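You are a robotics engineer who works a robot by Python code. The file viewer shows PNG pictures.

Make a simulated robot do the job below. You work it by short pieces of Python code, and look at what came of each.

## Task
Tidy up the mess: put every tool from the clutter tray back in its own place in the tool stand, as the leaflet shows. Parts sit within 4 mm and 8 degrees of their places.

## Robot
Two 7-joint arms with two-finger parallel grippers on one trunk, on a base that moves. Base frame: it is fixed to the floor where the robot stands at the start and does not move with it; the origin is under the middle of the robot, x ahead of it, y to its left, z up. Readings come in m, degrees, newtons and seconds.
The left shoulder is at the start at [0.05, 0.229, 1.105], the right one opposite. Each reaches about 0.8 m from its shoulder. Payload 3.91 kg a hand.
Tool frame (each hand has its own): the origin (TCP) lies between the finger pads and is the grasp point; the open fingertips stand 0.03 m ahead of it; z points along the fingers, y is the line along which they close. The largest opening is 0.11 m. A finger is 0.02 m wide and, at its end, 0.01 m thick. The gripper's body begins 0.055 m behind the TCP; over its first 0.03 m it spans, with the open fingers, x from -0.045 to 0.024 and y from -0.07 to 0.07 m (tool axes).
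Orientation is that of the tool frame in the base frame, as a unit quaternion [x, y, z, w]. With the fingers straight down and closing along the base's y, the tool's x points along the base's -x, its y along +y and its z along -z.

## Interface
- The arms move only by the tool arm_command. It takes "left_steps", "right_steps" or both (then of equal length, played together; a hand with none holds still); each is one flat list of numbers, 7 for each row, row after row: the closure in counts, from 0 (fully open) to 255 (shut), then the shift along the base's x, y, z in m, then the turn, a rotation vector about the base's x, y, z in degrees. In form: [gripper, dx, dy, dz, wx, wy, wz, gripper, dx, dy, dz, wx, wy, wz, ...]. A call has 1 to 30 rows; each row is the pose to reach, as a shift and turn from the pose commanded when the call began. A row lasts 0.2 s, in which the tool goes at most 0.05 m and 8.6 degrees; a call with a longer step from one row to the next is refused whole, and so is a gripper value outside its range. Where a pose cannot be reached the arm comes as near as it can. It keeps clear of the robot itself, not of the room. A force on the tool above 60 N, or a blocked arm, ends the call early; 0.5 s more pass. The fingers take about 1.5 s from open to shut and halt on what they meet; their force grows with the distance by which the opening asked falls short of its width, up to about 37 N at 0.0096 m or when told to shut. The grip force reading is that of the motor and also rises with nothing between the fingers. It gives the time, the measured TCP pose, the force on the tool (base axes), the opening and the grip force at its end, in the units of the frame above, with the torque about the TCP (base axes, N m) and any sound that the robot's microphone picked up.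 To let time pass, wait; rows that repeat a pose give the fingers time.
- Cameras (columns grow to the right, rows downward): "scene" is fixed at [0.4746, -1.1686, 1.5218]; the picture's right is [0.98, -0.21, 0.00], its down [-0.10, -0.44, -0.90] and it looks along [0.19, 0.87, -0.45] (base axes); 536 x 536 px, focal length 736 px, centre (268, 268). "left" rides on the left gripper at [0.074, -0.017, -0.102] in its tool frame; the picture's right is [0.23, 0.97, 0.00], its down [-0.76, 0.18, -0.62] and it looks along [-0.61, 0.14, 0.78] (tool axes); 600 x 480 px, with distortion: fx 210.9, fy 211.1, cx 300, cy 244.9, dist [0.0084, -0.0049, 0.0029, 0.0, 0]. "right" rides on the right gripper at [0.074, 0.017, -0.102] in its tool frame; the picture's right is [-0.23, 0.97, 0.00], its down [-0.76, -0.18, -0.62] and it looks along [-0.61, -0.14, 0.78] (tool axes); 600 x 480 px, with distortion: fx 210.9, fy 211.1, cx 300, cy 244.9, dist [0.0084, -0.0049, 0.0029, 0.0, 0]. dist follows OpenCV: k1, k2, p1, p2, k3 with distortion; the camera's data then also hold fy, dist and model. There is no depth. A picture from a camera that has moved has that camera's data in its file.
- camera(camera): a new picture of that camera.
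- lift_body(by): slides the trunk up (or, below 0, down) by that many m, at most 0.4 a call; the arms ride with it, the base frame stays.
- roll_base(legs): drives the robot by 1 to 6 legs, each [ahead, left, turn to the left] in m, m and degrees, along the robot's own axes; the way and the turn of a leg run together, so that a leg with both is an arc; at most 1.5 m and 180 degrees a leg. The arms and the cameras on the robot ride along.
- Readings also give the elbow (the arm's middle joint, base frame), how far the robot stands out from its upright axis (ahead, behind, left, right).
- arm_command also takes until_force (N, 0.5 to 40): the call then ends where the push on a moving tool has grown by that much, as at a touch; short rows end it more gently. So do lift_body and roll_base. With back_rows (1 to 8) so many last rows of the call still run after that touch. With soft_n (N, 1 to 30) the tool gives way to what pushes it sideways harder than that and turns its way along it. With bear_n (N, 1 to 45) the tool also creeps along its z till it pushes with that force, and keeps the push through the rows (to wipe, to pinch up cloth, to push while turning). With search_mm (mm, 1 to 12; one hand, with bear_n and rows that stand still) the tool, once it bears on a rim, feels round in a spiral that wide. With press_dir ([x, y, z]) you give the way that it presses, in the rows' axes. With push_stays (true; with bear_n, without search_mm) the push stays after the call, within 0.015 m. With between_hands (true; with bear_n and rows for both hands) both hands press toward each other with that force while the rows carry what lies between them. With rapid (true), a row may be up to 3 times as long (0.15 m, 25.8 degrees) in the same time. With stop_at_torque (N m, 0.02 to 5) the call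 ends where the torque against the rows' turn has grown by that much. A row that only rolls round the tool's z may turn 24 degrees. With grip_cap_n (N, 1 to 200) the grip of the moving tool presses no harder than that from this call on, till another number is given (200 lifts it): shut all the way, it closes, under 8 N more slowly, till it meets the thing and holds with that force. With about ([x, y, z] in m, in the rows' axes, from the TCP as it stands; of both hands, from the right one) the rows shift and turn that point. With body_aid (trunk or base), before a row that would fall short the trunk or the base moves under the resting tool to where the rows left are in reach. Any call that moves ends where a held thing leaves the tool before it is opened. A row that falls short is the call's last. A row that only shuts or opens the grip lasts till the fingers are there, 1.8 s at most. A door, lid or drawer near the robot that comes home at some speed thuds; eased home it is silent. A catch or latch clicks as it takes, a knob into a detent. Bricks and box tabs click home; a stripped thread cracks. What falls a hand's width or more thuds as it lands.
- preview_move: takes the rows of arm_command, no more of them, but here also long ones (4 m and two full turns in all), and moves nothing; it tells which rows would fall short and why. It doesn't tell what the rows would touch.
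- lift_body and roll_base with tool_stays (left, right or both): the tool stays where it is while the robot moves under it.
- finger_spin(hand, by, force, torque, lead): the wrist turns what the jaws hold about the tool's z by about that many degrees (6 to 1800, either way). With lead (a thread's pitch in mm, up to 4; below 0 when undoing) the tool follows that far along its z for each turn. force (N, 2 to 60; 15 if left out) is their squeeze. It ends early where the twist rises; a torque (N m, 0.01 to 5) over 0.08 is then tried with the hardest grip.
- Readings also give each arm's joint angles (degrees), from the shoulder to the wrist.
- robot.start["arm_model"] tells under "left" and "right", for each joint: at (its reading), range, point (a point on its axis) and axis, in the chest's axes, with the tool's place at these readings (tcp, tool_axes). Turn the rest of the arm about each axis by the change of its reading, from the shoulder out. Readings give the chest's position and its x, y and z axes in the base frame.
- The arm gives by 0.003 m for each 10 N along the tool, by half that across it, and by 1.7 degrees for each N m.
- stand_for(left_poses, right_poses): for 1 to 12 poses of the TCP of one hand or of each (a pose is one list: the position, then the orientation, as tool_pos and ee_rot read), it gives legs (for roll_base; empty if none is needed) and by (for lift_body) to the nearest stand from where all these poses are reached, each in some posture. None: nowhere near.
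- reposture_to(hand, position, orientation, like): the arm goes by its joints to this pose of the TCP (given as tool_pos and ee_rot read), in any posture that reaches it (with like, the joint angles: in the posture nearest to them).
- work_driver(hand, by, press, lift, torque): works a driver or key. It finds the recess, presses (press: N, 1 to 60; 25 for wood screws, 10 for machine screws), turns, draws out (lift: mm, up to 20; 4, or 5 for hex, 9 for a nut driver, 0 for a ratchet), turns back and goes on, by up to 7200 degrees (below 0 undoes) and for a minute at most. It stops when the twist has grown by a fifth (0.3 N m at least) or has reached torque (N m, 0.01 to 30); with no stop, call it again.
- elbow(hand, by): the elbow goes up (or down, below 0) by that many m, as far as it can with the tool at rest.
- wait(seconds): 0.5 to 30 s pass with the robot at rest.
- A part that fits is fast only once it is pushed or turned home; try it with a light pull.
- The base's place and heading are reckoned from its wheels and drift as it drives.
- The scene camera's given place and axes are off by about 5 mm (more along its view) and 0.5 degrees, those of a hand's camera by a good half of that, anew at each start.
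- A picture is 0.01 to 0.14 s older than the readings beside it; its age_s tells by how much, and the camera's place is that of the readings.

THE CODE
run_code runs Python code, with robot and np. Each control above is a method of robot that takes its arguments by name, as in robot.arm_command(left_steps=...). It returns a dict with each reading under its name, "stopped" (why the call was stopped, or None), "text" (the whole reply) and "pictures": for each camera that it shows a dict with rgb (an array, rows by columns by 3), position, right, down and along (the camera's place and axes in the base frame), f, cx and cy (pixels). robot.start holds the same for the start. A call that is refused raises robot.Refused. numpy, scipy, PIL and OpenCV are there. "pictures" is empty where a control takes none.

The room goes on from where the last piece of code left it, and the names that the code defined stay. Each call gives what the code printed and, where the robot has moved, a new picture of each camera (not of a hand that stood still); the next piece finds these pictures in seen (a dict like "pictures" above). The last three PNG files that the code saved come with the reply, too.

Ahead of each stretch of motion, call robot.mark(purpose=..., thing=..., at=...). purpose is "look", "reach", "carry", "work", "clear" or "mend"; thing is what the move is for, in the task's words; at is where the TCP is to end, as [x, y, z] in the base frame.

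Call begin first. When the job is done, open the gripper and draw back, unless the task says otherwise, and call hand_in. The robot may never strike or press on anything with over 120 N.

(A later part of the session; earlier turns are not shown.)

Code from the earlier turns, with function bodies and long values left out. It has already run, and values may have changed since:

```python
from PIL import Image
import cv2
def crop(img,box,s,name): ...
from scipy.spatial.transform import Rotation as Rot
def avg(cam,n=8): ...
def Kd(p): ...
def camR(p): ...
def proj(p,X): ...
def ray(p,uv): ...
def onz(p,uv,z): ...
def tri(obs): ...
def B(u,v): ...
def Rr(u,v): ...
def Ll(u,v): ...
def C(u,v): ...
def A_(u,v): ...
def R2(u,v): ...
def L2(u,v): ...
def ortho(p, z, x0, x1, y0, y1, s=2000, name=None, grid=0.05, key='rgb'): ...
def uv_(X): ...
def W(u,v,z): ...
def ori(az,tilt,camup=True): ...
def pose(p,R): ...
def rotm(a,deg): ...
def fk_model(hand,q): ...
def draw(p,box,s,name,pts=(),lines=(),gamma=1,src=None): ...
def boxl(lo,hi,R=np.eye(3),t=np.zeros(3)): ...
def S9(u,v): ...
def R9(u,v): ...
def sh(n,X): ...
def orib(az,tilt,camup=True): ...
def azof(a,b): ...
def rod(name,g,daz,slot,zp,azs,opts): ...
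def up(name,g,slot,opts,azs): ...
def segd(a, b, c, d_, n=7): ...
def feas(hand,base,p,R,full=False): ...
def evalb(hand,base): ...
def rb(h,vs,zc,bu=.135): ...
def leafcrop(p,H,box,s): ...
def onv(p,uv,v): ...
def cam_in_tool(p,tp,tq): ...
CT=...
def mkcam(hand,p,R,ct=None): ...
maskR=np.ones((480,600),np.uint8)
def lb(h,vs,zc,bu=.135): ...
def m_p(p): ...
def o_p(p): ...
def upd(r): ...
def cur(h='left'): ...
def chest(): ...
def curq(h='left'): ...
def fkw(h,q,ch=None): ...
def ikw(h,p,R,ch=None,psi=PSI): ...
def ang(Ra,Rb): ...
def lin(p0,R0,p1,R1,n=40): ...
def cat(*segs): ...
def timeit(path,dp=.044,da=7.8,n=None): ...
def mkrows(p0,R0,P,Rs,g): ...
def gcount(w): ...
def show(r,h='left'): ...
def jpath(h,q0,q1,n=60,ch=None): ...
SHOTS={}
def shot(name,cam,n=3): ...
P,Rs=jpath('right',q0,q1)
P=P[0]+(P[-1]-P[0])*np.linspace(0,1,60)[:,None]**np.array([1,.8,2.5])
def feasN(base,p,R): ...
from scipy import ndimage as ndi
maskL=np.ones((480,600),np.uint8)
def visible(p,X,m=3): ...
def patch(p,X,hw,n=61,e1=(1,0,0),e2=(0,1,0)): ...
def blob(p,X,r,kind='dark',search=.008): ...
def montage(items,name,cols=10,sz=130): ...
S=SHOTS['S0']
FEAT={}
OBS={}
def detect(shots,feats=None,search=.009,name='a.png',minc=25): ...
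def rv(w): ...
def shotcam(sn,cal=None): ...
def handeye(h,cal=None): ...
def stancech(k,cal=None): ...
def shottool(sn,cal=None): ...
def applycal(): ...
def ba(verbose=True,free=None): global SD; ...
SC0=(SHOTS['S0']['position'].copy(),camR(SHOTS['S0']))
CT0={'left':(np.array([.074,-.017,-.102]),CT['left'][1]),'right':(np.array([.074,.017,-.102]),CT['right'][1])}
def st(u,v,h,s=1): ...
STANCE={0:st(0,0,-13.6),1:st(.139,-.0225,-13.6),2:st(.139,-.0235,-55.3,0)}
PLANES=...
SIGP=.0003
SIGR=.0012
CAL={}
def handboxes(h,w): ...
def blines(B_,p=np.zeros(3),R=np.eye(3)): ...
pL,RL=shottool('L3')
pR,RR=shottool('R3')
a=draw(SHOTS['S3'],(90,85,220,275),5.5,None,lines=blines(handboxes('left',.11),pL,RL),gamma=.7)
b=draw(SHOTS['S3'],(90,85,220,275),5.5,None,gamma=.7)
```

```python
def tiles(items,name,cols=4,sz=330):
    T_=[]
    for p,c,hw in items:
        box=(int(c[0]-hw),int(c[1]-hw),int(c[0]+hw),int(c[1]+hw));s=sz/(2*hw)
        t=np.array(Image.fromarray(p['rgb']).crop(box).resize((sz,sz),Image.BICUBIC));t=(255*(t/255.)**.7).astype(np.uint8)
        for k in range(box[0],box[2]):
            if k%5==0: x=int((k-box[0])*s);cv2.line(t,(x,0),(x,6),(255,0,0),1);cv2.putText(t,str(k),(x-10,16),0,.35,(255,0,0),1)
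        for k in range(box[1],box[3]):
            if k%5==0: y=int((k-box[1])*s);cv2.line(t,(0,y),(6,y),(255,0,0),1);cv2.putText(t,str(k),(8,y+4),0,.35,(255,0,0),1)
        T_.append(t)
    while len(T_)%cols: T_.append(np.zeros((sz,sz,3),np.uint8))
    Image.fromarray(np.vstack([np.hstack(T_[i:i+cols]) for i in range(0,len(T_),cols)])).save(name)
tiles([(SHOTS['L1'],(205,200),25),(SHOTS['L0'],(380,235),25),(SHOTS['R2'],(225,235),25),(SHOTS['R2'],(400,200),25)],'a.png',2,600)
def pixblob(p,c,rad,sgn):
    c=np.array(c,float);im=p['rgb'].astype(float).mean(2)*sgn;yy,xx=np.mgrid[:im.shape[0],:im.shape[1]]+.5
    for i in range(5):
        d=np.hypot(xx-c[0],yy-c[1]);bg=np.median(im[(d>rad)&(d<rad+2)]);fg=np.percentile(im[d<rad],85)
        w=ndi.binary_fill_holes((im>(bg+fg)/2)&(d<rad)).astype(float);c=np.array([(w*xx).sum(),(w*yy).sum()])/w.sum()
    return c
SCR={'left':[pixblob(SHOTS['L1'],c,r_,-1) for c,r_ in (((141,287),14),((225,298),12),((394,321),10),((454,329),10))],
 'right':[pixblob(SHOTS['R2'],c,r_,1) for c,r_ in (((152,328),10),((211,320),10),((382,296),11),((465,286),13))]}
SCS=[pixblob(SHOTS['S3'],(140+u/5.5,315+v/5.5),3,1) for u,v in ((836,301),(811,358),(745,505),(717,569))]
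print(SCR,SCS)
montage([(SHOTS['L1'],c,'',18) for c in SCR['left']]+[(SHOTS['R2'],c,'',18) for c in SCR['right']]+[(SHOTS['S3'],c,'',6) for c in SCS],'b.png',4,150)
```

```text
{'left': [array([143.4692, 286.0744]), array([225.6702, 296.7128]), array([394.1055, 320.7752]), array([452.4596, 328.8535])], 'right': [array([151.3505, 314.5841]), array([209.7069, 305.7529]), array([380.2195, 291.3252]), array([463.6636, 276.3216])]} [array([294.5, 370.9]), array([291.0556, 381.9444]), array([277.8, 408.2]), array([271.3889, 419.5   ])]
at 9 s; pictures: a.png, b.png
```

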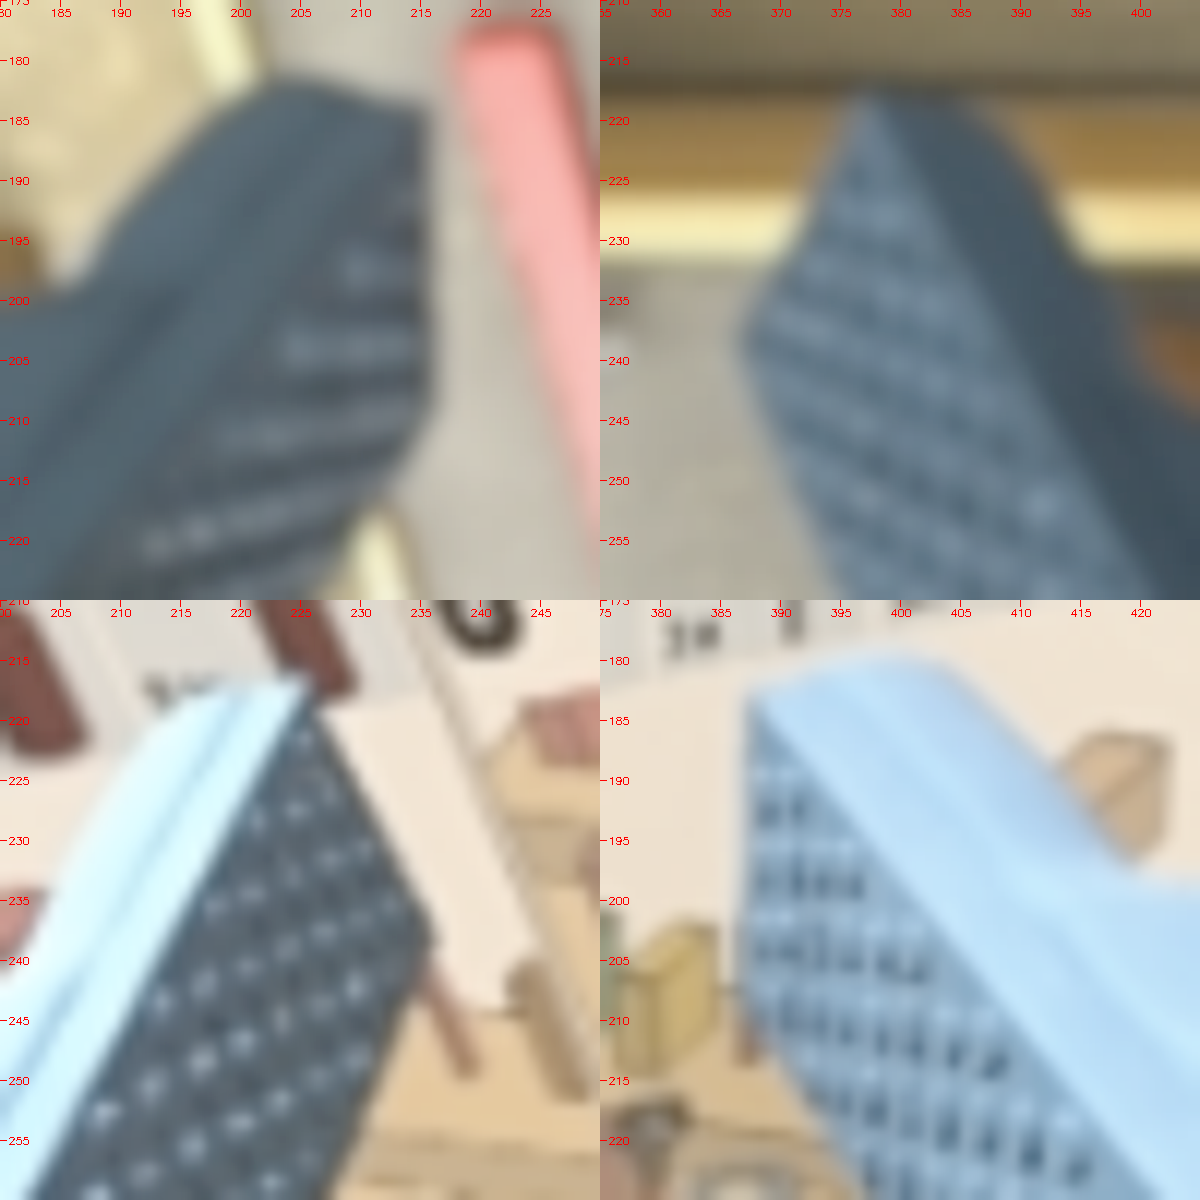

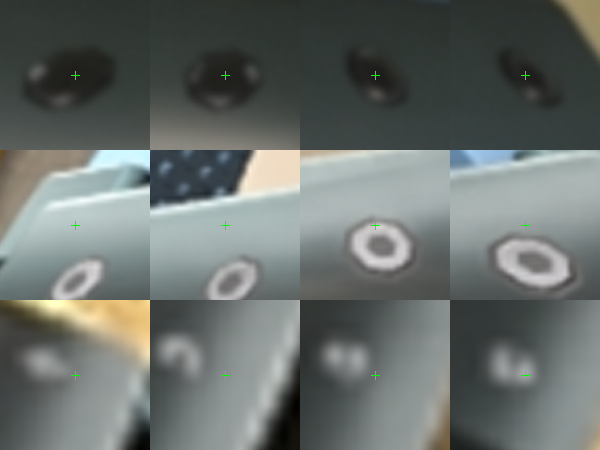

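```python
SCR={'left':np.array([(142.0,286.6),(225.2,297.0),(394.6,321.0),(453.9,329.6),(215.8,184.0),(216.3,209.5),(377.3,217.3),(366.3,238.3)]),
'right':np.array([(151.8,327.8),(211.4,319.2),(381.7,296.4),(465.6,285.4),(225.3,216.5),(236.5,238.3),(387.3,182.5),(386.5,208.3)])}
SCENEOBS=[('R3',[0,1,2,3],np.array([(140+u/5.5,315+v/5.5) for u,v in ((836,301),(811,358),(745,505),(717,569))]))]
def geopts(g):
    xs,zs,a,b,wp,zt=g;return np.array([(xs,-b,zs),(xs,-a,zs),(xs,a,zs),(xs,b,zs),(wp,-.0549,zt),(-wp,-.0549,zt),(wp,.0549,zt),(-wp,.0549,zt)])
def extra(c):
    G=geopts(c['geo']);o=[((proj(mkcam(h,np.zeros(3),np.eye(3),handeye(h,c)),G)-SCR[h])/.4).ravel() for h in ('left','right')]
    for sn,idx,uv in SCENEOBS:
        p,R=shottool(sn,c);o.append(((proj(shotcam('S0',c),p+G[idx]@R.T)-uv)/.4).ravel())
    return np.concatenate(o)
s=open('/workdir/runs/start0/ba.py').read()
s=s.replace("    for k,(m,s) in pri.items(): CAL.setdefault","    pri['geo']=(np.array([.02,-.067,.025,.045,.0095,.03]),np.array([.005,.005,.01,.01,.001,.0005]))\n    for k,(m,s) in pri.items(): CAL.setdefault")
s=s.replace("def rp(c): return np.array([(c['f',n][2]-c['pl',g][0])/.0002 for g,(z,L) in PLANES.items() for n in L if n in fs])","def rp(c): return np.concatenate([[(c['f',n][2]-c['pl',g][0])/.0002 for g,(z,L) in PLANES.items() for n in L if n in fs],extra(c)])")
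s=s.replace("if k[0] in ('f','pl'): J","if k[0]!='sh' or k[1] in [a[0] for a in SCENEOBS]: J")
s=s.replace("            if k[0]=='pl': print","            if k[0]=='pl' or k=='geo': print")
open('/workdir/runs/start0/ba.py','w').write(s);exec(s)
ba();print(extra(CAL).round(1))
for n in ('h15','pb','p1','dm','ds','spot'): print(n,FEAT[n]['X'],(SD['f',n]*1e3).round(1))
```

```text
scene [14.  -3.3 -8.7] [0.03 0.24 0.1 ] sd [1.5 1.7 2. ] [0.07 0.12 0.08]
left [-1.9  0.7  3.7] [-0.31  0.17 -0.1 ] sd [0.3 0.2 0.5] [0.06 0.09 0.06]
right [-1.8 -2.3  3.7] [ 0.36 -0.    0.19] sd [0.2 0.1 0.5] [0.04 0.08 0.05]
('st', 0) [ 1.6 -0.3 -0. ] 0.28
('st', 1) [ 0.6  0.5 -0.1] 0.55
('st', 2) [-0.  0.  0.] -0.0
('pl', 'low') [0.8218] [0.0007]
('pl', 'up') [0.8556] [0.0007]
('pl', 'drum') [0.8358] [0.0008]
geo [ 0.0221 -0.0623  0.0251  0.0458  0.0094  0.0294] [0.0004 0.0005 0.0002 0.0003 0.0001 0.0004]
{'L0': 0.2, 'L1': 0.8, 'L3': 1.0, 'R0': 0.2, 'R1': 0.9, 'R2': 0.3, 'R3': 0.3, 'S0': 0.6}
bad [('L3', 'LR', array([2.7, 1.7])), ('R1', 'LR', array([2.1, 4.2]))]
[-0.3  0.  -0.2  1.4 -0.  -0.7 -0.1 -1.3  1.  -0.8  0.6  0.3  0.2  0.7 -0.3  0.6  0.3  0.4 -0.2  1.  -0.1 -0.3  0.2 -0.5  0.2  0.7 -0.2 -1.5 -0.6 -0.3  0.1
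  0.4 -0.1  0.8  0.   0.1  0.5 -0.7  0.2 -0.4]
h15 [ 0.5415 -0.2153  0.8218] [0.5 0.5 0.7]
pb [ 0.5418 -0.5811  0.8218] [0.7 0.7 0.7]
p1 [ 0.7123 -0.3807  0.8556] [0.6 0.6 0.7]
dm [0.57   0.1501 0.8358] [0.8 0.8 0.7]
ds [0.8894 0.253  0.8358] [1.1 1.2 0.8]
spot [0.5825 0.0599 0.7855] [0.7 0.8 1. ]
at 9 s; pictures: none, as the robot has not moved
```

```python
def geopts(g):
    xs,zs,a,b,wp,zt,ho=g;return np.array([(xs,-b,zs),(xs,-a,zs),(xs,a,zs),(xs,b,zs),(wp,-ho,zt),(-wp,-ho,zt),(wp,ho,zt),(-wp,ho,zt)])
s=open('/workdir/runs/start0/ba.py').read()
s=s.replace("np.array([.02,-.067,.025,.045,.0095,.03]),np.array([.005,.005,.01,.01,.001,.0005])","np.array([.02,-.067,.025,.045,.0095,.03,.055]),np.array([.005,.005,.01,.01,.001,.002,.002])")
open('/workdir/runs/start0/ba.py','w').write(s);exec(s);CAL.pop('geo')
OBS.pop(('R1','LR'));OBS.pop(('L3','LR'))
ba();print(extra(CAL).round(1))
for n in ('h15','pb','p1','dm','ds','spot'): print(n,FEAT[n]['X'],(SD['f',n]*1e3).round(1))
```

```text
scene [11.9 -2.7 -7. ] [0.06 0.18 0.08] sd [1.6 1.9 2.1] [0.07 0.12 0.09]
left [-0.5  0.6  1.1] [-0.28  0.19 -0.11] sd [0.7 0.2 1.1] [0.06 0.1  0.07]
right [-0.4 -2.2  1.1] [0.34 0.03 0.22] sd [0.7 0.1 1.1] [0.04 0.09 0.05]
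('st', 0) [ 2.   0.5 -0. ] 0.27
('st', 1) [ 1.1  1.  -0.1] 0.57
('st', 2) [-0. -0.  0.] -0.0
('pl', 'low') [0.8242] [0.0011]
('pl', 'up') [0.8582] [0.0011]
('pl', 'drum') [0.8384] [0.0012]
geo [ 0.0231 -0.0645  0.0254  0.0463  0.0096  0.0294  0.056 ] [0.0005 0.001  0.0002 0.0004 0.0001 0.0009 0.0005]
{'L0': 0.3, 'L1': 0.4, 'L3': 0.4, 'R0': 0.3, 'R1': 0.3, 'R2': 0.2, 'R3': 0.4, 'S0': 0.3}
bad []
[-0.1 -0.1 -0.1  1.3  0.1 -0.6  0.1 -1.1  0.4 -1.  -0.1  0.2 -0.1  0.8 -0.5  0.7  0.3  0.6 -0.3  1.1 -0.3 -0.4 -0.  -0.7  0.5  0.8  0.2 -1.3  0.1 -0.4  0.8
  0.3  0.2  0.5  0.2  0.   0.4 -0.3 -0.1  0.2]
h15 [ 0.5406 -0.2143  0.8242] [0.7 0.7 1.1]
pb [ 0.5406 -0.5803  0.8241] [0.9 0.8 1.1]
p1 [ 0.7112 -0.3797  0.8581] [0.8 0.7 1.1]
dm [0.5689 0.1511 0.8384] [1.  0.9 1.2]
ds [0.8884 0.2538 0.8383] [1.2 1.4 1.2]
spot [0.5813 0.0609 0.7881] [0.9 0.9 1.4]
at 9 s; pictures: none, as the robot has not moved
```

```python
open('/workdir/runs/start0/geo.py','w').write('''
def BX(c,hs,R=np.eye(3)): return ('b',np.array(c,float),np.array(R,float),np.array(hs,float))
def BXl(lo,hi): lo=np.array(lo,float);hi=np.array(hi,float);return BX((lo+hi)/2,np.abs(hi-lo)/2)
def CY(a,b,r0,r1=None): return ('c',np.array(a,float),np.array(b,float),(r0,r0 if r1 is None else r1))
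def xf(pr,p,R):
    return [('b',p+R@a,R@b,c) if t=='b' else ('c',p+R@a,p+R@b,c) for t,a,b,c in pr]
def perp(d):
    e=np.cross(d,[0,0,1.]) if abs(d[2])<.9 else np.cross(d,[1.,0,0]);e/=np.linalg.norm(e);return e,np.cross(d,e)
def sdf1(pr,X):
    t,a,b,c=pr
    if t=='b':
        q=np.abs((X-a)@b)-c;return np.linalg.norm(np.maximum(q,0),axis=-1)+np.minimum(q.max(-1),0)
    d=b-a;L=np.linalg.norm(d);d=d/L;s=(X-a)@d;rr=np.linalg.norm(X-a-s[...,None]*d,axis=-1)
    q0=rr-(c[0]+(c[1]-c[0])*np.clip(s/L,0,1));q1=np.abs(s-L/2)-L/2
    return np.hypot(np.maximum(q0,0),np.maximum(q1,0))+np.minimum(np.maximum(q0,q1),0)
def sdf(prs,X): return np.min([sdf1(p,X) for p in prs],0)
def surf(prs,h=.006):
    o=[]
    for t,a,b,c in prs:
        if t=='b':
            g=np.stack(np.meshgrid(*[np.linspace(-x,x,max(2,int(np.ceil(2*x/h))+1)) for x in c],indexing='ij'),-1).reshape(-1,3)
            g=g[(np.abs(np.abs(g)-c)<1e-9).any(1)];o.append(a+g@b.T)
        else:
            d=b-a;L=np.linalg.norm(d);e1,e2=perp(d/L);an=np.linspace(0,2*np.pi,max(8,int(6.3*max(c)/h)),endpoint=False)
            for s in np.linspace(0,1,max(2,int(L/h)+2)): o.append(a+d*s+(c[0]+(c[1]-c[0])*s)*(np.cos(an)[:,None]*e1+np.sin(an)[:,None]*e2))
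    return np.concatenate(o)
def contour(prs,eye,n=9):
    """fixed-size sample: points, tangents, kind (0 hidden,1 silhouette,2 crease)"""
    P=[];Tn=[];K=[];ts=(np.arange(n)+.5)/n*1.8-.9
    for t,a,b,c in prs:
        if t=='b':
            e=(eye-a)@b
            for k in range(3):
                i,j=(k+1)%3,(k+2)%3
                for si in (-1,1):
                    for sj in (-1,1):
                        f=int(si*e[i]>c[i])+int(sj*e[j]>c[j]);g=np.zeros((n,3));g[:,k]=ts*c[k];g[:,i]=si*c[i];g[:,j]=sj*c[j]
                        P.append(a+g@b.T);Tn.append(np.tile(b[:,k]*c[k],(n,1)));K.append(np.full(n,f))
        else:
            d=b-a;L=np.linalg.norm(d);d=d/L;e1,e2=perp(d);w=eye-a;s=w@d;w=w-s*d;D=np.linalg.norm(w);w=w/D;m=np.cross(d,w)
            cs=(c[0]+(c[1]-c[0])*s/L)/D;ok=abs(cs)<1;cs=np.clip(cs,-1,1)
            for sg_ in (-1,1):
                rad=cs*w+sg_*np.sqrt(1-cs*cs)*m;A_=a+c[0]*rad;B_=b+c[1]*rad
                P.append((A_+B_)/2+ts[:,None]*(B_-A_)/2);Tn.append(np.tile((B_-A_)/2,(n,1)));K.append(np.full(n,int(ok)))
            an=(np.arange(2*n)+.5)/(2*n)*2*np.pi;rad=np.cos(an)[:,None]*w+np.sin(an)[:,None]*m
            for cc,r_,fr in ((a,c[0],s<0),(b,c[1],s>L)):
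                P.append(cc+r_*rad);Tn.append(np.cross(d,rad)*r_*1.57);K.append((rad@w>cs).astype(int)+int(fr))
    return np.concatenate(P),np.concatenate(Tn),np.concatenate(K)
def rayhit(prs,eye,X,eps=.0006):
    hit=np.zeros(len(X),bool);D=eye-X;L=np.linalg.norm(D,axis=1);D=D/L[:,None]
    for pr in prs:
        t,a,b,c=pr
        if t=='b':
            o=(X-a)@b;d=D@b;d=np.where(np.abs(d)<1e-9,1e-9,d);cc=np.maximum(c-eps,1e-5);t1=(-cc-o)/d;t2=(cc-o)/d
            lo=np.minimum(t1,t2).max(1);hi=np.maximum(t1,t2).min(1);hit|=(hi>np.maximum(lo,0))&(lo<L)
        else:
            m=(a+b)/2;rad=np.linalg.norm(b-a)/2+max(c);tc=((m-X)*D).sum(1);near=(np.linalg.norm(X+tc[:,None]*D-m,axis=1)<rad)&~hit
            if near.any():
                tt=np.clip(tc[near,None]+np.linspace(-rad,rad,60),0,L[near,None]);hit[near]|=(sdf1(pr,X[near,None]+tt[...,None]*D[near,None])<-eps).any(1)
    return hit
def handpr(h,w):
    t,Rc=CT0[h];o=[]
    for s in (-1,1): o+=[BX([0,s*(w/2+.005),.0165],[.01,.005,.0135]),BX([0,s*(w/2+.0075),-.026],[.0105,.0075,.029])]
    return o+[BX([.001,0,-.065],[.023,max(.06,w/2+.015),.01]),BX([.001,0,-.092],[.023,.06,.017]),BX([-.033,0,-.083],[.012,.024,.023]),
      BX(t-Rc[:,2]*.012,[.014,.014,.013],Rc),CY([.03,t[1]*.5,-.125],t-Rc[:,2]*.015,.008),CY([0,0,-.108],[0,0,-.165],.037),CY([0,0,-.165],[0,0,-.228],.048)]
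def shotocc(sn):
    p=SHOTS[sn]
    if p['cam']=='scene': return sum([xf(handpr(h,w)[:7],*fkw(h,q,stancech(k))[:2]) for h,q,w,k in p.get('hands',[])],[])
    pr=handpr(p['cam'],p['open'])[:6];pr=[(t,a,b,c+(.0012 if i<4 else 0)) for i,(t,a,b,c) in enumerate(pr)]
    return xf(pr,*shottool(sn))
def wire(sn,prs,occ=(),n=16):
    p=SHOTS[sn];P,Tn,K=contour(prs,p['position'],n);k=K>0;P=P[k];Tn=Tn[k]
    v=~rayhit(list(prs)+list(occ),p['position'],P);return [np.array([a-b*.05*16/n,a+b*.05*16/n]) for a,b in zip(P[v],Tn[v])]
def findedges(sn,prs,occ,rng_,kinds,n,mask=None):
    p=SHOTS[sn];P,Tn,K=contour(prs,p['position'],n);uv=proj(p,P);Hh,Ww=p['rgb'].shape[:2]
    tt=proj(p,P+Tn*.01)-uv;ln=np.linalg.norm(tt,axis=1)*200;nn=np.stack([-tt[:,1],tt[:,0]],1)/(ln[:,None]/200+1e-12)
    ok=np.isin(K,kinds)&(uv>rng_+2).all(1)&(uv[:,0]<Ww-rng_-2)&(uv[:,1]<Hh-rng_-2)&(ln>3)
    if mask is not None: ok&=mask(P)
    i=np.where(ok)[0];i=i[~rayhit(list(prs)+list(occ),p['position'],P[i])]
    if len(i)==0: return i,np.zeros((0,2)),np.zeros((0,2)),np.zeros(0)
    s=np.arange(-rng_-2,rng_+2.01,.25);im=p['rgb'].astype(np.float32);prof=0
    for o in (-1,0,1):
        G=(uv[i,None]+s[None,:,None]*nn[i,None]+o*.7*np.stack([nn[i,1],-nn[i,0]],1)[:,None]-.5).astype(np.float32)
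        prof=prof+cv2.remap(im,G[...,0],G[...,1],cv2.INTER_CUBIC)/3
    g=np.linalg.norm(ndi.gaussian_filter1d(prof,2.,axis=1,order=1),axis=2)*4
    pk=np.zeros_like(g,bool);pk[:,1:-1]=(g[:,1:-1]>=g[:,2:])&(g[:,1:-1]>g[:,:-2]);pk&=np.abs(s)<=rng_
    sc=np.where(pk,g*np.exp(-.5*(s/(rng_*.8))**2),0);j=np.clip(sc.argmax(1),1,len(s)-2);r_=np.arange(len(i))
    d=s[j]+.25*.5*(g[r_,j-1]-g[r_,j+1])/(g[r_,j-1]-2*g[r_,j]+g[r_,j+1]-1e-9);good=sc[r_,j]>5
    w=np.minimum(g[r_,j]/25,1)*np.sqrt(np.minimum(ln[i]/n/3,1))
    return i[good],(uv[i]+d[:,None]*nn[i])[good],nn[i][good],w[good]
def fit(model,x0,sig,shots,occ=(),rngs=(5,3,2,1.5),kinds=(1,2),n=9,mask=None,quiet=False):
    x0=np.array(x0,float);sig=np.array(sig,float);x=x0.copy();fr=np.where(sig>0)[0];oc={sn:list(occ)+shotocc(sn) for sn in shots}
    mdl=(lambda x,sn: model(x,sn)) if model.__code__.co_argcount==2 else (lambda x,sn: model(x))
    for rg in rngs:
        E={sn:findedges(sn,mdl(x,sn),oc[sn],rg,kinds,n,mask) for sn in shots}
        def res(y,raw=False):
            xx=x0.copy();xx[fr]+=y*sig[fr];o=[]
            for sn in shots:
                i,uv,nn,w=E[sn];P=contour(mdl(xx,sn),SHOTS[sn]['position'],n)[0][i];o.append(((proj(SHOTS[sn],P)-uv)*nn).sum(1)*(1 if raw else w/.5) if len(i) else np.zeros(0))
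            return o if raw else np.concatenate(o)
        y=(x-x0)[fr]/sig[fr]
        for it in range(2):
            r=res(y);J=np.stack([(res(y+1e-4*e)-r)/1e-4 for e in np.eye(len(y))],1)
            dy=np.zeros(len(y))
            for k in range(6):
                w=1/(1+((r+J@dy)/max(1.,rg*.6))**2);A=(J*w[:,None]).T@J+np.eye(len(y));dy=-np.linalg.solve(A,(J*w[:,None]).T@r+y)
            y=y+dy
        x=x0.copy();x[fr]+=y*sig[fr]
    sd=np.zeros(len(x));sd[fr]=np.sqrt(np.diag(np.linalg.inv(A)))*sig[fr]
    if not quiet: print('fit',x,'sd',sd,{sn:(len(a),round(float(np.median(np.abs(a))),2) if len(a) else 0) for sn,a in zip(shots,res(y,True))})
    return x
def views(shots,prs,name='a.png',occ=(),sz=480,cols=3,pad=12,focus=None,gamma=.8,pts=()):
    T_=[]
    for sn in shots:
        pr=prs(sn) if callable(prs) else prs;p=SHOTS[sn];q=proj(p,surf(focus or pr,.02));q=q[q[:,0]>-9e3];Hh,Ww=p['rgb'].shape[:2];q=np.clip(q,0,[Ww,Hh])
        c=(q.min(0)+q.max(0))/2;hw=int(np.ptp(q,axis=0).max()/2+pad);box=(int(c[0])-hw,int(c[1])-hw,int(c[0])+hw,int(c[1])+hw)
        t=draw(p,box,sz/(2*hw)+1e-9,None,pts=pts,lines=wire(sn,pr,list(occ)+shotocc(sn)),gamma=gamma)[:sz,:sz];t=np.ascontiguousarray(t)
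        cv2.putText(t,'%s %d,%d x%.2f'%(sn,box[0],box[1],sz/(2*hw)),(3,14),0,.5,(255,0,255),1,cv2.LINE_AA);T_.append(t)
    cols=min(cols,len(T_))
    while len(T_)%cols: T_.append(np.zeros((sz,sz,3),np.uint8))
    Image.fromarray(np.vstack([np.hstack(T_[i:i+cols]) for i in range(0,len(T_),cols)])).save(name)
''')
exec(open('/workdir/runs/start0/geo.py').read())
ZF=.7885
ortho(SHOTS['L1'],ZF+.005,.48,.9,-.03,.5,2000,'a.png');ortho(SHOTS['R2'],ZF+.005,.74,1.14,-.03,.5,2000,'b.png');ortho(SHOTS['L3'],ZF+.005,.5,1.14,-.1,.25,1800,'c.png');
```

```text
at 9 s; pictures: a.png, b.png, c.png
```

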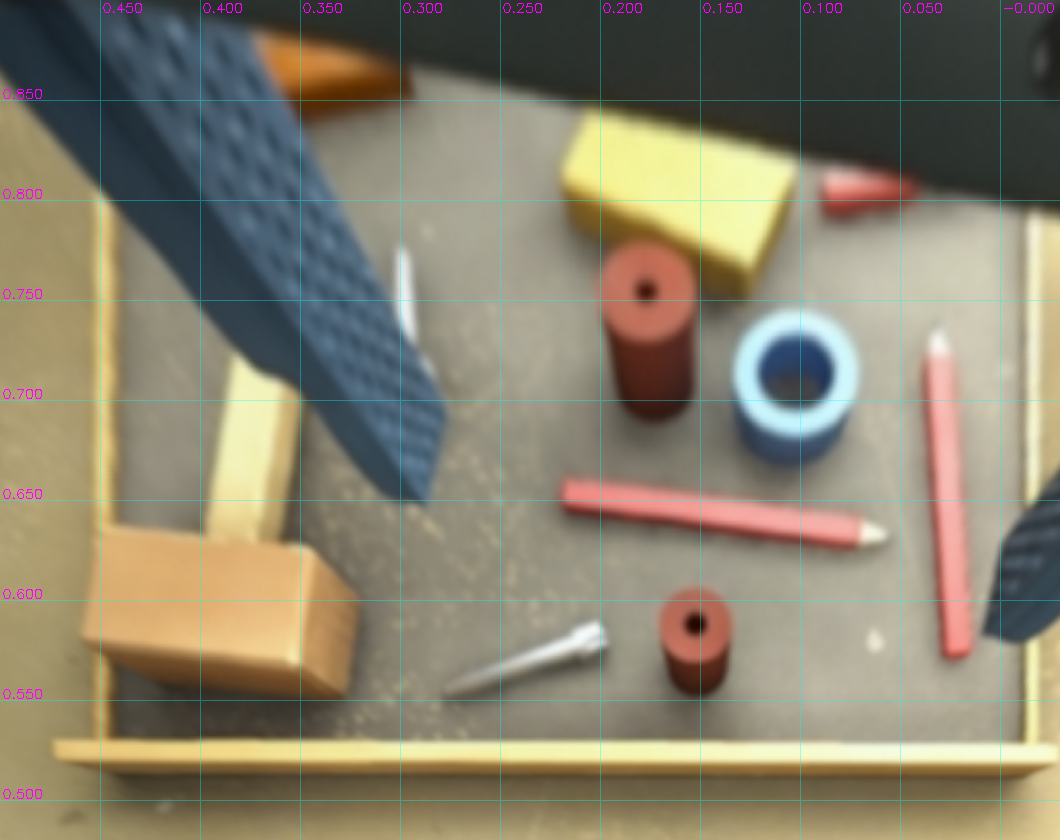

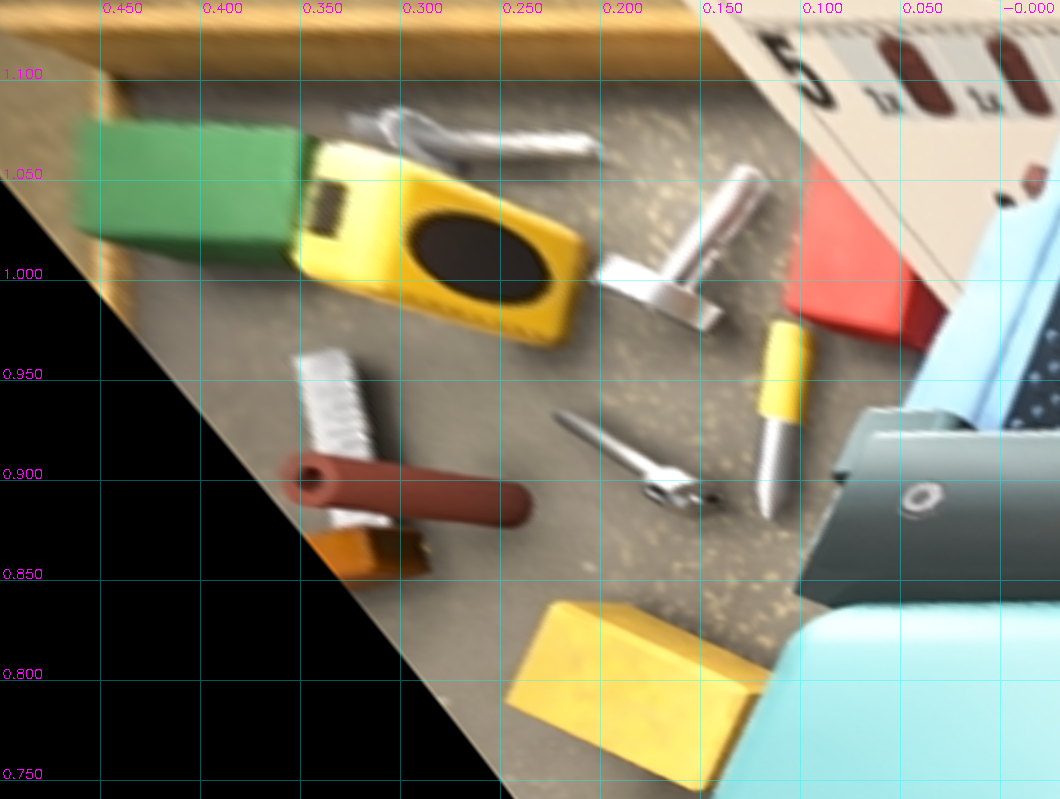

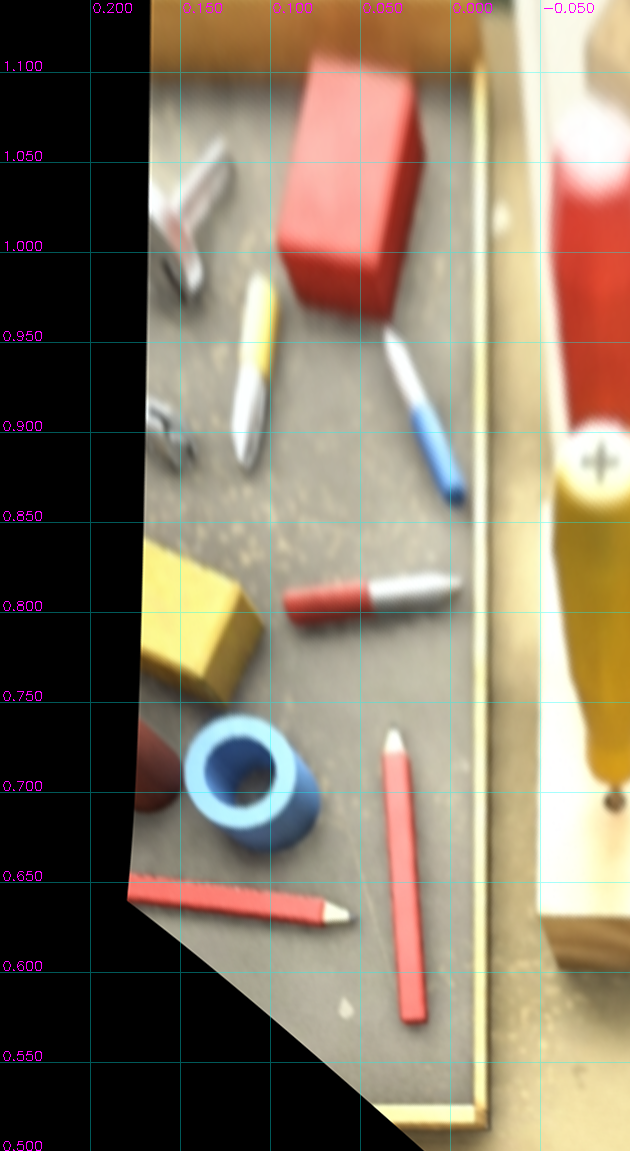

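```python
open('/workdir/runs/start0/obj.py','w').write('''
def lying(u,v,az,h,pitch=0):
    a=np.radians(az);t=np.radians(pitch);z=np.array([np.cos(a)*np.cos(t),np.sin(a)*np.cos(t),np.sin(t)]);x=np.array([-np.sin(a),np.cos(a),0])
    return np.array([u,v,ZF+h]),np.array([x,np.cross(z,x),z]).T
def shape(kind,d):
    if kind=='case': L,w,t=d;return [BX([0,0,L/2],[w/2,t/2,L/2])]
    if kind=='pencil': L,w,t=d;return [BX([0,0,L/2],[w/2,t/2,L/2]),CY([0,0,L],[0,0,L+.016],.0045,.001)]
    if kind=='square': L,w,t,bl,bw,bo=d;return [BX([0,0,L/2],[w/2,t/2,L/2]),BXl([w/2,-.0008,L-bo-bw],[w/2+bl,.0008,L-bo])]
    if kind=='mallet': L,w,t,hl,hw,ht=d;return [BX([0,0,L/2],[w/2,t/2,L/2]),BX([0,0,L+hl/2],[hw/2,ht/2,hl/2])]
    if kind=='bit': L,r,hl,hr=d;return [CY([0,0,0],[0,0,L],r),CY([0,0,L],[0,0,L+hl],hr)]
    if kind=='punch': L,r,hl,hr,tl=d;return [CY([0,0,0],[0,0,tl],.0012,r),CY([0,0,tl],[0,0,L-hl],r),CY([0,0,L-hl],[0,0,L],hr)]
    if kind=='drum': H,r,ri=d;return [CY([0,0,0],[0,0,H],r),CY([0,0,H-.0002],[0,0,H+.0001],ri)]
    if kind=='tape': H,w,t=d;return [BX([0,0,H/2],[t/2,w/2,H/2])]
def rest(kind,x):
    u,v,az=x[:3];d=x[3:]
    if kind in ('case','pencil','square'): return lying(u,v,az,d[2]/2)
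    if kind=='mallet': return lying(u,v,az,d[5]/2)
    if kind=='bit': return lying(u,v,az,d[1],np.degrees(np.arctan2(d[3]-d[1],d[0])))
    if kind=='punch': return lying(u,v,az,d[3])
    return np.array([u,v,ZF]),Rz(np.array(az))
def setobj(n,kind,x):
    x=np.array(x,float);p,R=rest(kind,x);OB[n]=dict(kind=kind,x=x,d=x[3:],p=p,R=R)
def prs(n): o=OB[n];return xf(shape(o['kind'],o['d']),o['p'],o['R'])
def others(*ex): return sum([prs(n) for n in OB if n not in ex],[])
def refit(n,shots,sd=None,sp=(.004,.004,3),**k):
    o=OB[n];kind=o['kind'];sig=list(sp)+list(np.broadcast_to(0 if sd is None else sd,len(o['d'])))
    if kind=='drum': sig[2]=0
    x=fit(lambda x: xf(shape(kind,x[3:]),*rest(kind,x)),o['x'],sig,shots,occ=others(n)+sum([FIX[k_] for k_ in ('sd','leaf','block')],[]),**k);setobj(n,kind,x)
''')
exec(open('/workdir/runs/start0/obj.py').read())
OB={}
setobj('square','square',[.840,.410,-78,.12,.022,.018,.09,.024,.002])
setobj('mallet','mallet',[.797,.322,168,.19,.024,.018,.046,.095,.046])
setobj('penA','pencil',[.652,.218,-97,.146,.013,.007])
setobj('penB','pencil',[.572,.021,4,.147,.013,.007])
setobj('yellow','case',[.772,.113,65,.095,.052,.022])
setobj('green','case',[1.036,.317,90,.105,.052,.021])
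setobj('red','case',[.968,.06,-10,.09,.052,.022])
setobj('b15','bit',[.556,.278,-70,.068,.004,.012,.0075])
setobj('b20','bit',[1.068,.203,89,.068,.004,.012,.010])
setobj('b25','bit',[.934,.223,-121,.068,.004,.012,.0125])
setobj('b30','bit',[.776,.299,-173,.068,.004,.012,.015])
setobj('b35','bit',[1.056,.126,160,.068,.004,.012,.0175])
setobj('pred','punch',[.815,-.006,97,.1,.005,.047,.006,.02])
setobj('pyellow','punch',[.880,.115,-6,.1,.005,.047,.006,.02])
setobj('pblue','punch',[.955,.036,-156,.1,.005,.047,.006,.02])
for n,f,r_ in (('dmid','dm',.015),('dbig','db',.02),('dsm','ds',.01)): setobj(n,'drum',[*FEAT[f]['X'][:2],0,.05,r_,.005])
setobj('roll','drum',[.695,.102,0,.022,.028,.017])
setobj('tape','tape',[.997,.227,78,.06,.056,.03])
lR=np.array([[.492,0,-.87],[0,1,0],[.87,0,.492]])
FIX={'table':[BXl([.462,-.635,.72],[1.15,.69,ZF])],
'rim':[BXl([.515,-.018,ZF],[.523,.456,ZF+.024]),BXl([1.097,-.018,ZF],[1.105,.456,ZF+.027]),BXl([.515,-.02,ZF],[1.105,-.012,ZF+.005]),BXl([.515,.442,ZF],[1.105,.45,ZF+.005])],
'block':[BXl([.605,-.125,ZF],[.79,-.058,.847])],
'sd':[CY([.66,-.092,.847],[.66,-.092,.977],.015),CY([.745,-.093,.847],[.745,-.093,.979],.015)],
'leaf':[BX([.962,-.266,.913],[.152,.213,.002],lR),BXl([.887,-.479,ZF],[1.09,-.054,ZF+.002])],
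'stand':[BXl([.503,-.607,.78],[.648,-.185,.824]),BXl([.648,-.607,.78],[.775,-.185,.858])]}
for sn in ('S0',): SHOTS[sn]['hands']=[]
ALL=['S0','L0','R0','L1','R1','R2','L3']
for n in ('square','mallet','penA','penB','yellow','green','red','dmid','dbig','dsm','roll','tape'):
    print(n,end=' ');refit(n,ALL,sd=np.maximum(OB[n]['d']*.05,.002))
fx=sum([FIX[k] for k in FIX if k!='table'],[])
for sn,box,s,nm in (('S0',(70,170,360,330),5,'a.png'),('R2',(0,210,180,480),5,'b.png'),('L1',(170,120,530,310),4,'c.png')):
    draw(SHOTS[sn],box,s,nm,lines=wire(sn,others()+fx,shotocc(sn)))
```

```text
square fit [  0.8397   0.4144 -77.7924   0.1217   0.0212   0.016    0.0924   0.0246   0.0022] sd [0.0006 0.0014 0.3321 0.0014 0.0005 0.0003 0.0007 0.0004 0.0005] {'S0': (100, 0.37), 'L0': (0, 0), 'R0': (75, 0.24), 'L1': (13, 0.15), 'R1': (0, 0), 'R2': (67, 0.53), 'L3': (0, 0)}
mallet fit [  0.8042   0.3384 170.9317   0.1952   0.0244   0.014    0.0511   0.0971   0.0404] sd [0.0008 0.0006 0.1807 0.0008 0.0006 0.0006 0.0003 0.0004 0.0004] {'S0': (120, 0.46), 'L0': (25, 0.64), 'R0': (0, 0), 'L1': (81, 0.34), 'R1': (0, 0), 'R2': (0, 0), 'L3': (0, 0)}
penA fit [  0.6546   0.2184 -97.6756   0.1503   0.0121   0.0057] sd [0.0003 0.0004 0.1013 0.0004 0.0002 0.0003] {'S0': (75, 0.31), 'L0': (71, 0.46), 'R0': (75, 0.4), 'L1': (69, 0.25), 'R1': (82, 0.35), 'R2': (0, 0), 'L3': (60, 0.4)}
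penB fit [0.5742 0.0201 3.9814 0.1475 0.0118 0.0056] sd [0.0002 0.0002 0.1048 0.0004 0.0002 0.0002] {'S0': (28, 0.28), 'L0': (33, 0.37), 'R0': (19, 0.26), 'L1': (79, 0.29), 'R1': (80, 0.28), 'R2': (0, 0), 'L3': (78, 0.46)}
yellow fit [ 0.7734  0.1141 65.4371  0.1009  0.0535  0.0224] sd [0.0002 0.0002 0.1694 0.0003 0.0002 0.0002] {'S0': (56, 0.51), 'L0': (0, 0), 'R0': (40, 0.32), 'L1': (61, 0.27), 'R1': (79, 0.38), 'R2': (36, 0.84), 'L3': (38, 0.31)}
green fit [ 1.0347  0.3166 87.8014  0.1029  0.0529  0.0223] sd [0.0005 0.0004 0.3581 0.0011 0.0005 0.0004] {'S0': (54, 0.48), 'L0': (0, 0), 'R0': (4, 0.09), 'L1': (0, 0), 'R1': (20, 0.25), 'R2': (47, 0.18), 'L3': (0, 0)}
red fit [  0.9711   0.0606 -11.7438   0.0992   0.0525   0.0229] sd [0.0003 0.0003 0.3339 0.0007 0.0004 0.0003] {'S0': (37, 0.53), 'L0': (0, 0), 'R0': (0, 0), 'L1': (0, 0), 'R1': (0, 0), 'R2': (40, 0.65), 'L3': (74, 0.16)}
dmid fit [0.5687 0.1513 0.     0.0498 0.0158 0.0049] sd [0.0001 0.0001 0.     0.0002 0.0001 0.0001] {'S0': (70, 0.1), 'L0': (70, 0.36), 'R0': (70, 0.09), 'L1': (70, 0.28), 'R1': (70, 0.16), 'R2': (0, 0), 'L3': (0, 0)}
dbig fit [0.7126 0.1723 0.     0.0498 0.0208 0.0047] sd [0.0001 0.0001 0.     0.0002 0.0001 0.0002] {'S0': (61, 0.11), 'L0': (2, 0.32), 'R0': (70, 0.11), 'L1': (70, 0.25), 'R1': (70, 0.12), 'R2': (3, 0.42), 'L3': (10, 0.46)}
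dsm fit [0.8884 0.2534 0.     0.0498 0.0117 0.005 ] sd [0.0002 0.0002 0.     0.0002 0.0001 0.0003] {'S0': (57, 0.39), 'L0': (0, 0), 'R0': (18, 0.09), 'L1': (0, 0), 'R1': (31, 0.08), 'R2': (70, 0.1), 'L3': (0, 0)}
roll fit [0.6984 0.1041 0.     0.0236 0.0292 0.0185] sd [0.0001 0.0001 0.     0.0002 0.0001 0.0001] {'S0': (54, 0.16), 'L0': (4, 0.16), 'R0': (54, 0.12), 'L1': (70, 0.25), 'R1': (68, 0.14), 'R2': (0, 0), 'L3': (66, 0.25)}
tape fit [ 0.9996  0.2318 84.4049  0.055   0.0568  0.0242] sd [0.0002 0.0004 0.6979 0.0003 0.0004 0.0006] {'S0': (73, 0.34), 'L0': (0, 0), 'R0': (0, 0), 'L1': (0, 0), 'R1': (45, 0.56), 'R2': (67, 0.56), 'L3': (0, 0)}
at 9 s; pictures: a.png, b.png, c.png
```

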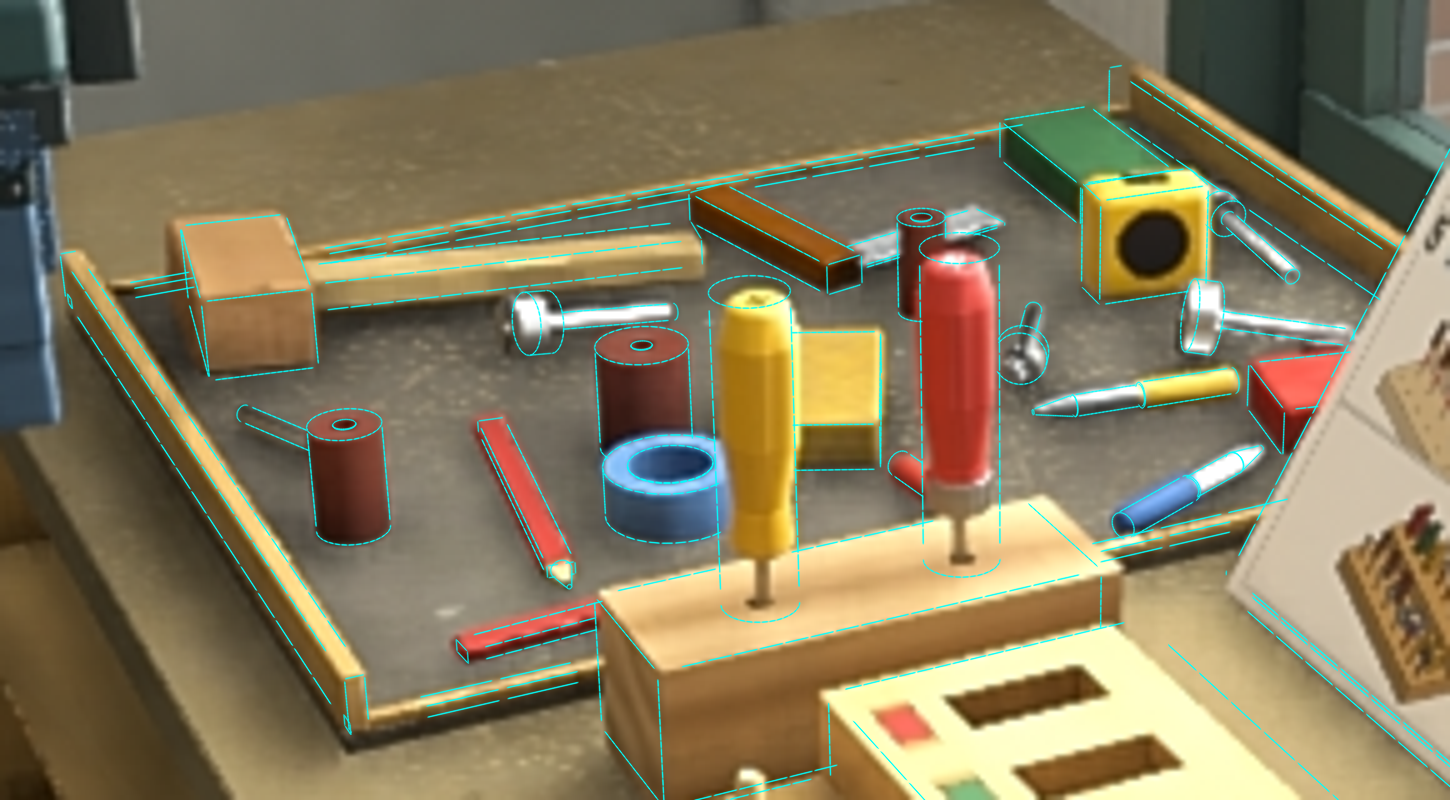

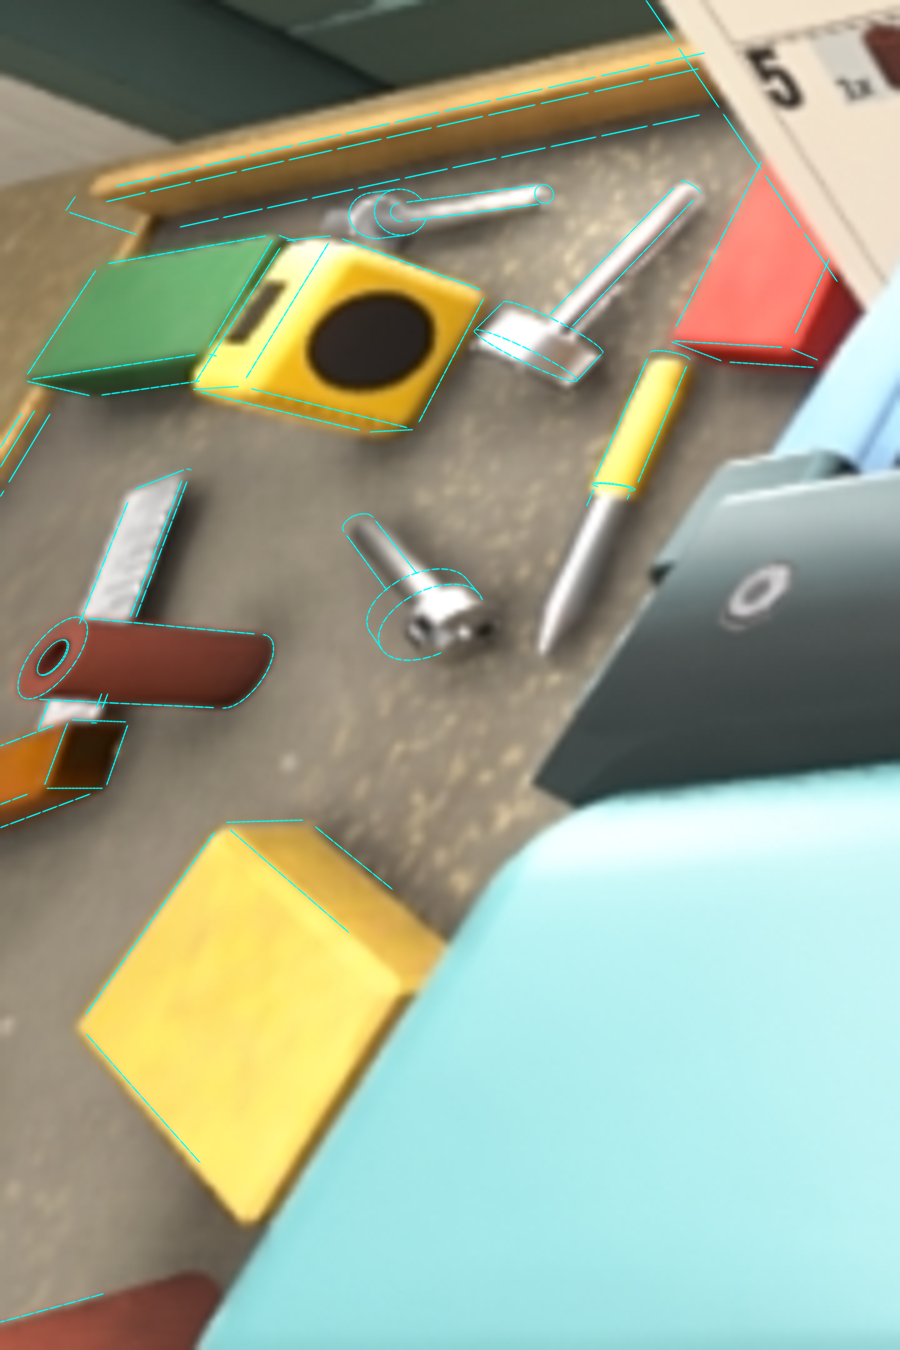

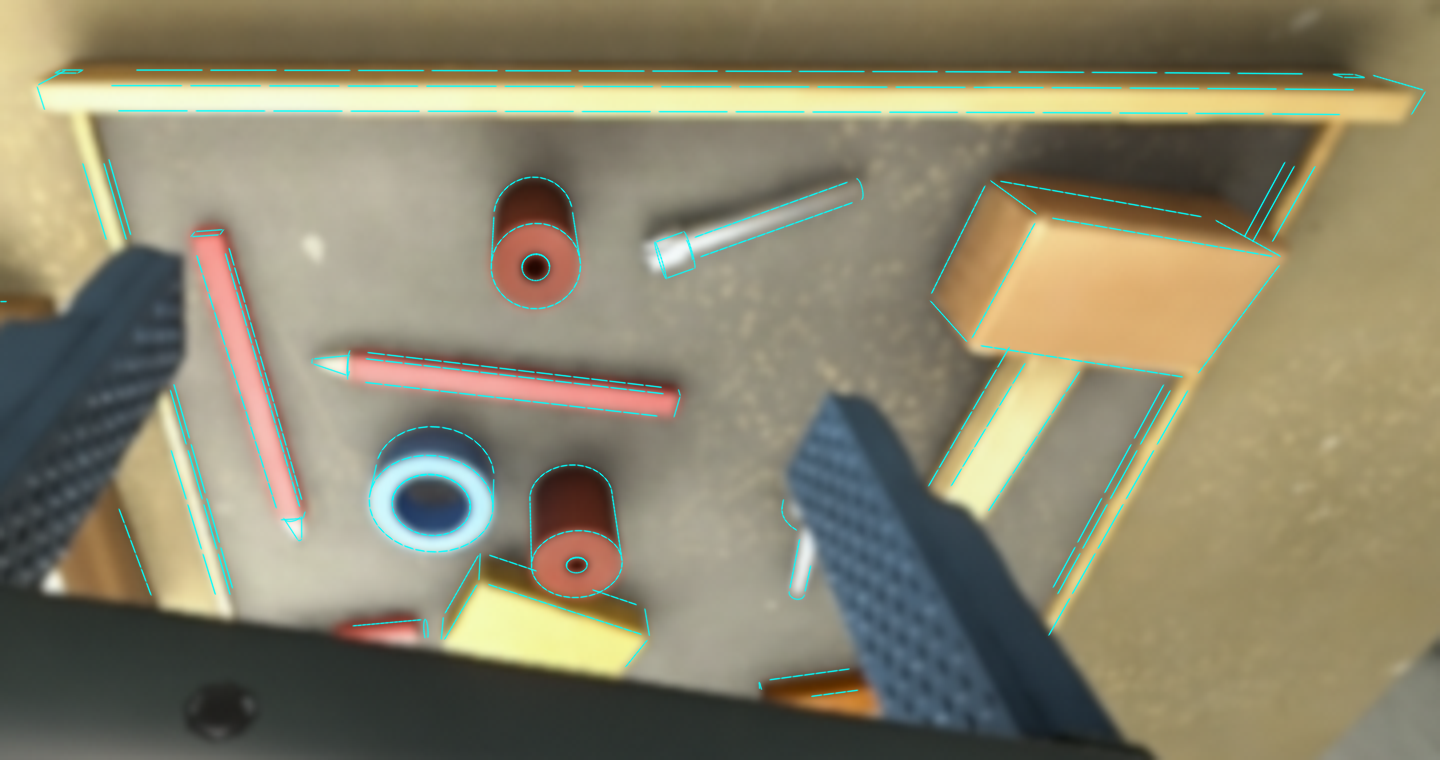

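```python
ZU=CAL['pl','up'][0];ZL=CAL['pl','low'][0]
SLOT={}
def slotm(x,z): return [BX([x[0],x[1],z],[x[2]/2,x[3]/2,1e-5])]
for n,v,a,b in (('red',-.2245,.058,.026),('green',-.276,.058,.026),('yellow',-.332,.06,.027),('pen1',-.3797,.016,.009),('pen2',-.4247,.016,.009),('square',-.481,.027,.02),('mallet',-.562,.027,.02)):
    print(n,end=' ');SLOT[n]=fit(lambda x: slotm(x,ZU),[.711,v,a,b],[.003,.003,.003,.003],['S0','R3','R1'],rngs=(3,2,1.5))
SLOT['tape']=fit(lambda x: slotm(x,ZL),[.604,-.548,.032,.06],[.003]*4,['S0','R1'],rngs=(3,2,1.5))
def jac(h,q):
    p,R,_,_=fk(h,q);P,Rs,_,_=fk(h,q+np.eye(7)*1e-3)
    return p,R,np.vstack([(P-p).T,Rot.from_matrix(Rs@R.T).as_rotvec().T])/np.radians(1e-3)
def simik(h,q0,P,Rs,ch=None,wt=np.ones(7),sub=2):
    o,Rb=ch or chest();q=np.array(q0,float);Q=[]
    for p,R in zip(P,Rs):
        pc=Rb.T@(p-o);Rc=Rb.T@R
        for it in range(4):
            pp,RR,J=jac(h,q);e=np.concatenate([pc-pp,Rot.from_matrix(Rc@RR.T).as_rotvec()]);Wv=np.array([1,1,1,.3,.3,.3]);w=1/wt
            for k in range(3):
                Jw=J*Wv[:,None]*w;dq=np.degrees(w*(Jw.T@np.linalg.solve(Jw@Jw.T+1e-4*np.eye(6),e*Wv)))
                bad=((q+dq>HI)&(dq>0))|((q+dq<LO)&(dq<0))
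                if not bad.any(): break
                w=np.where(bad,1e-3,w)
            q=np.clip(q+dq,LO,HI)
        Q.append(q.copy())
    return np.array(Q)
ch1=stancech(1);print(simik('right',SHOTS['R1']['q'],P,Rs,ch1)[-1].round(1),SHOTS['R2']['q'])
```

```text
red fit [ 0.7111 -0.219   0.0553  0.0249] sd [0.0003 0.0002 0.0006 0.0004] {'S0': (54, 0.06), 'R3': (0, 0), 'R1': (54, 0.05)}
green fit [ 0.711  -0.2743  0.0553  0.0249] sd [0.0003 0.0002 0.0006 0.0004] {'S0': (54, 0.08), 'R3': (0, 0), 'R1': (54, 0.04)}
yellow fit [ 0.7109 -0.3299  0.0555  0.0254] sd [0.0002 0.0001 0.0004 0.0003] {'S0': (54, 0.14), 'R3': (31, 0.12), 'R1': (54, 0.13)}
pen1 fit [ 0.7109 -0.3798  0.0146  0.0089] sd [0.0002 0.0002 0.0005 0.0003] {'S0': (54, 0.14), 'R3': (54, 0.06), 'R1': (54, 0.15)}
pen2 fit [ 0.711  -0.4249  0.0146  0.0088] sd [0.0003 0.0002 0.0006 0.0004] {'S0': (54, 0.1), 'R3': (36, 0.1), 'R1': (54, 0.2)}
square fit [ 0.711  -0.4805  0.0249  0.0186] sd [0.0003 0.0003 0.0006 0.0006] {'S0': (54, 0.05), 'R3': (0, 0), 'R1': (16, 0.07)}
mallet fit [ 0.7111 -0.5608  0.0249  0.0189] sd [0.0002 0.0003 0.0005 0.0005] {'S0': (54, 0.06), 'R3': (7, 0.02), 'R1': (0, 0)}
fit [ 0.6027 -0.5481  0.0329  0.0608] sd [0.0001 0.0002 0.0003 0.0004] {'S0': (54, 0.06), 'R1': (54, 0.11)}
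[  71.6    6.9  -56.1   49.5 -157.6   37.6   35. ] [  77.1    8.3  -70.2   47.2 -150.9   33.8   43.1]
at 9 s; pictures: none, as the robot has not moved
```

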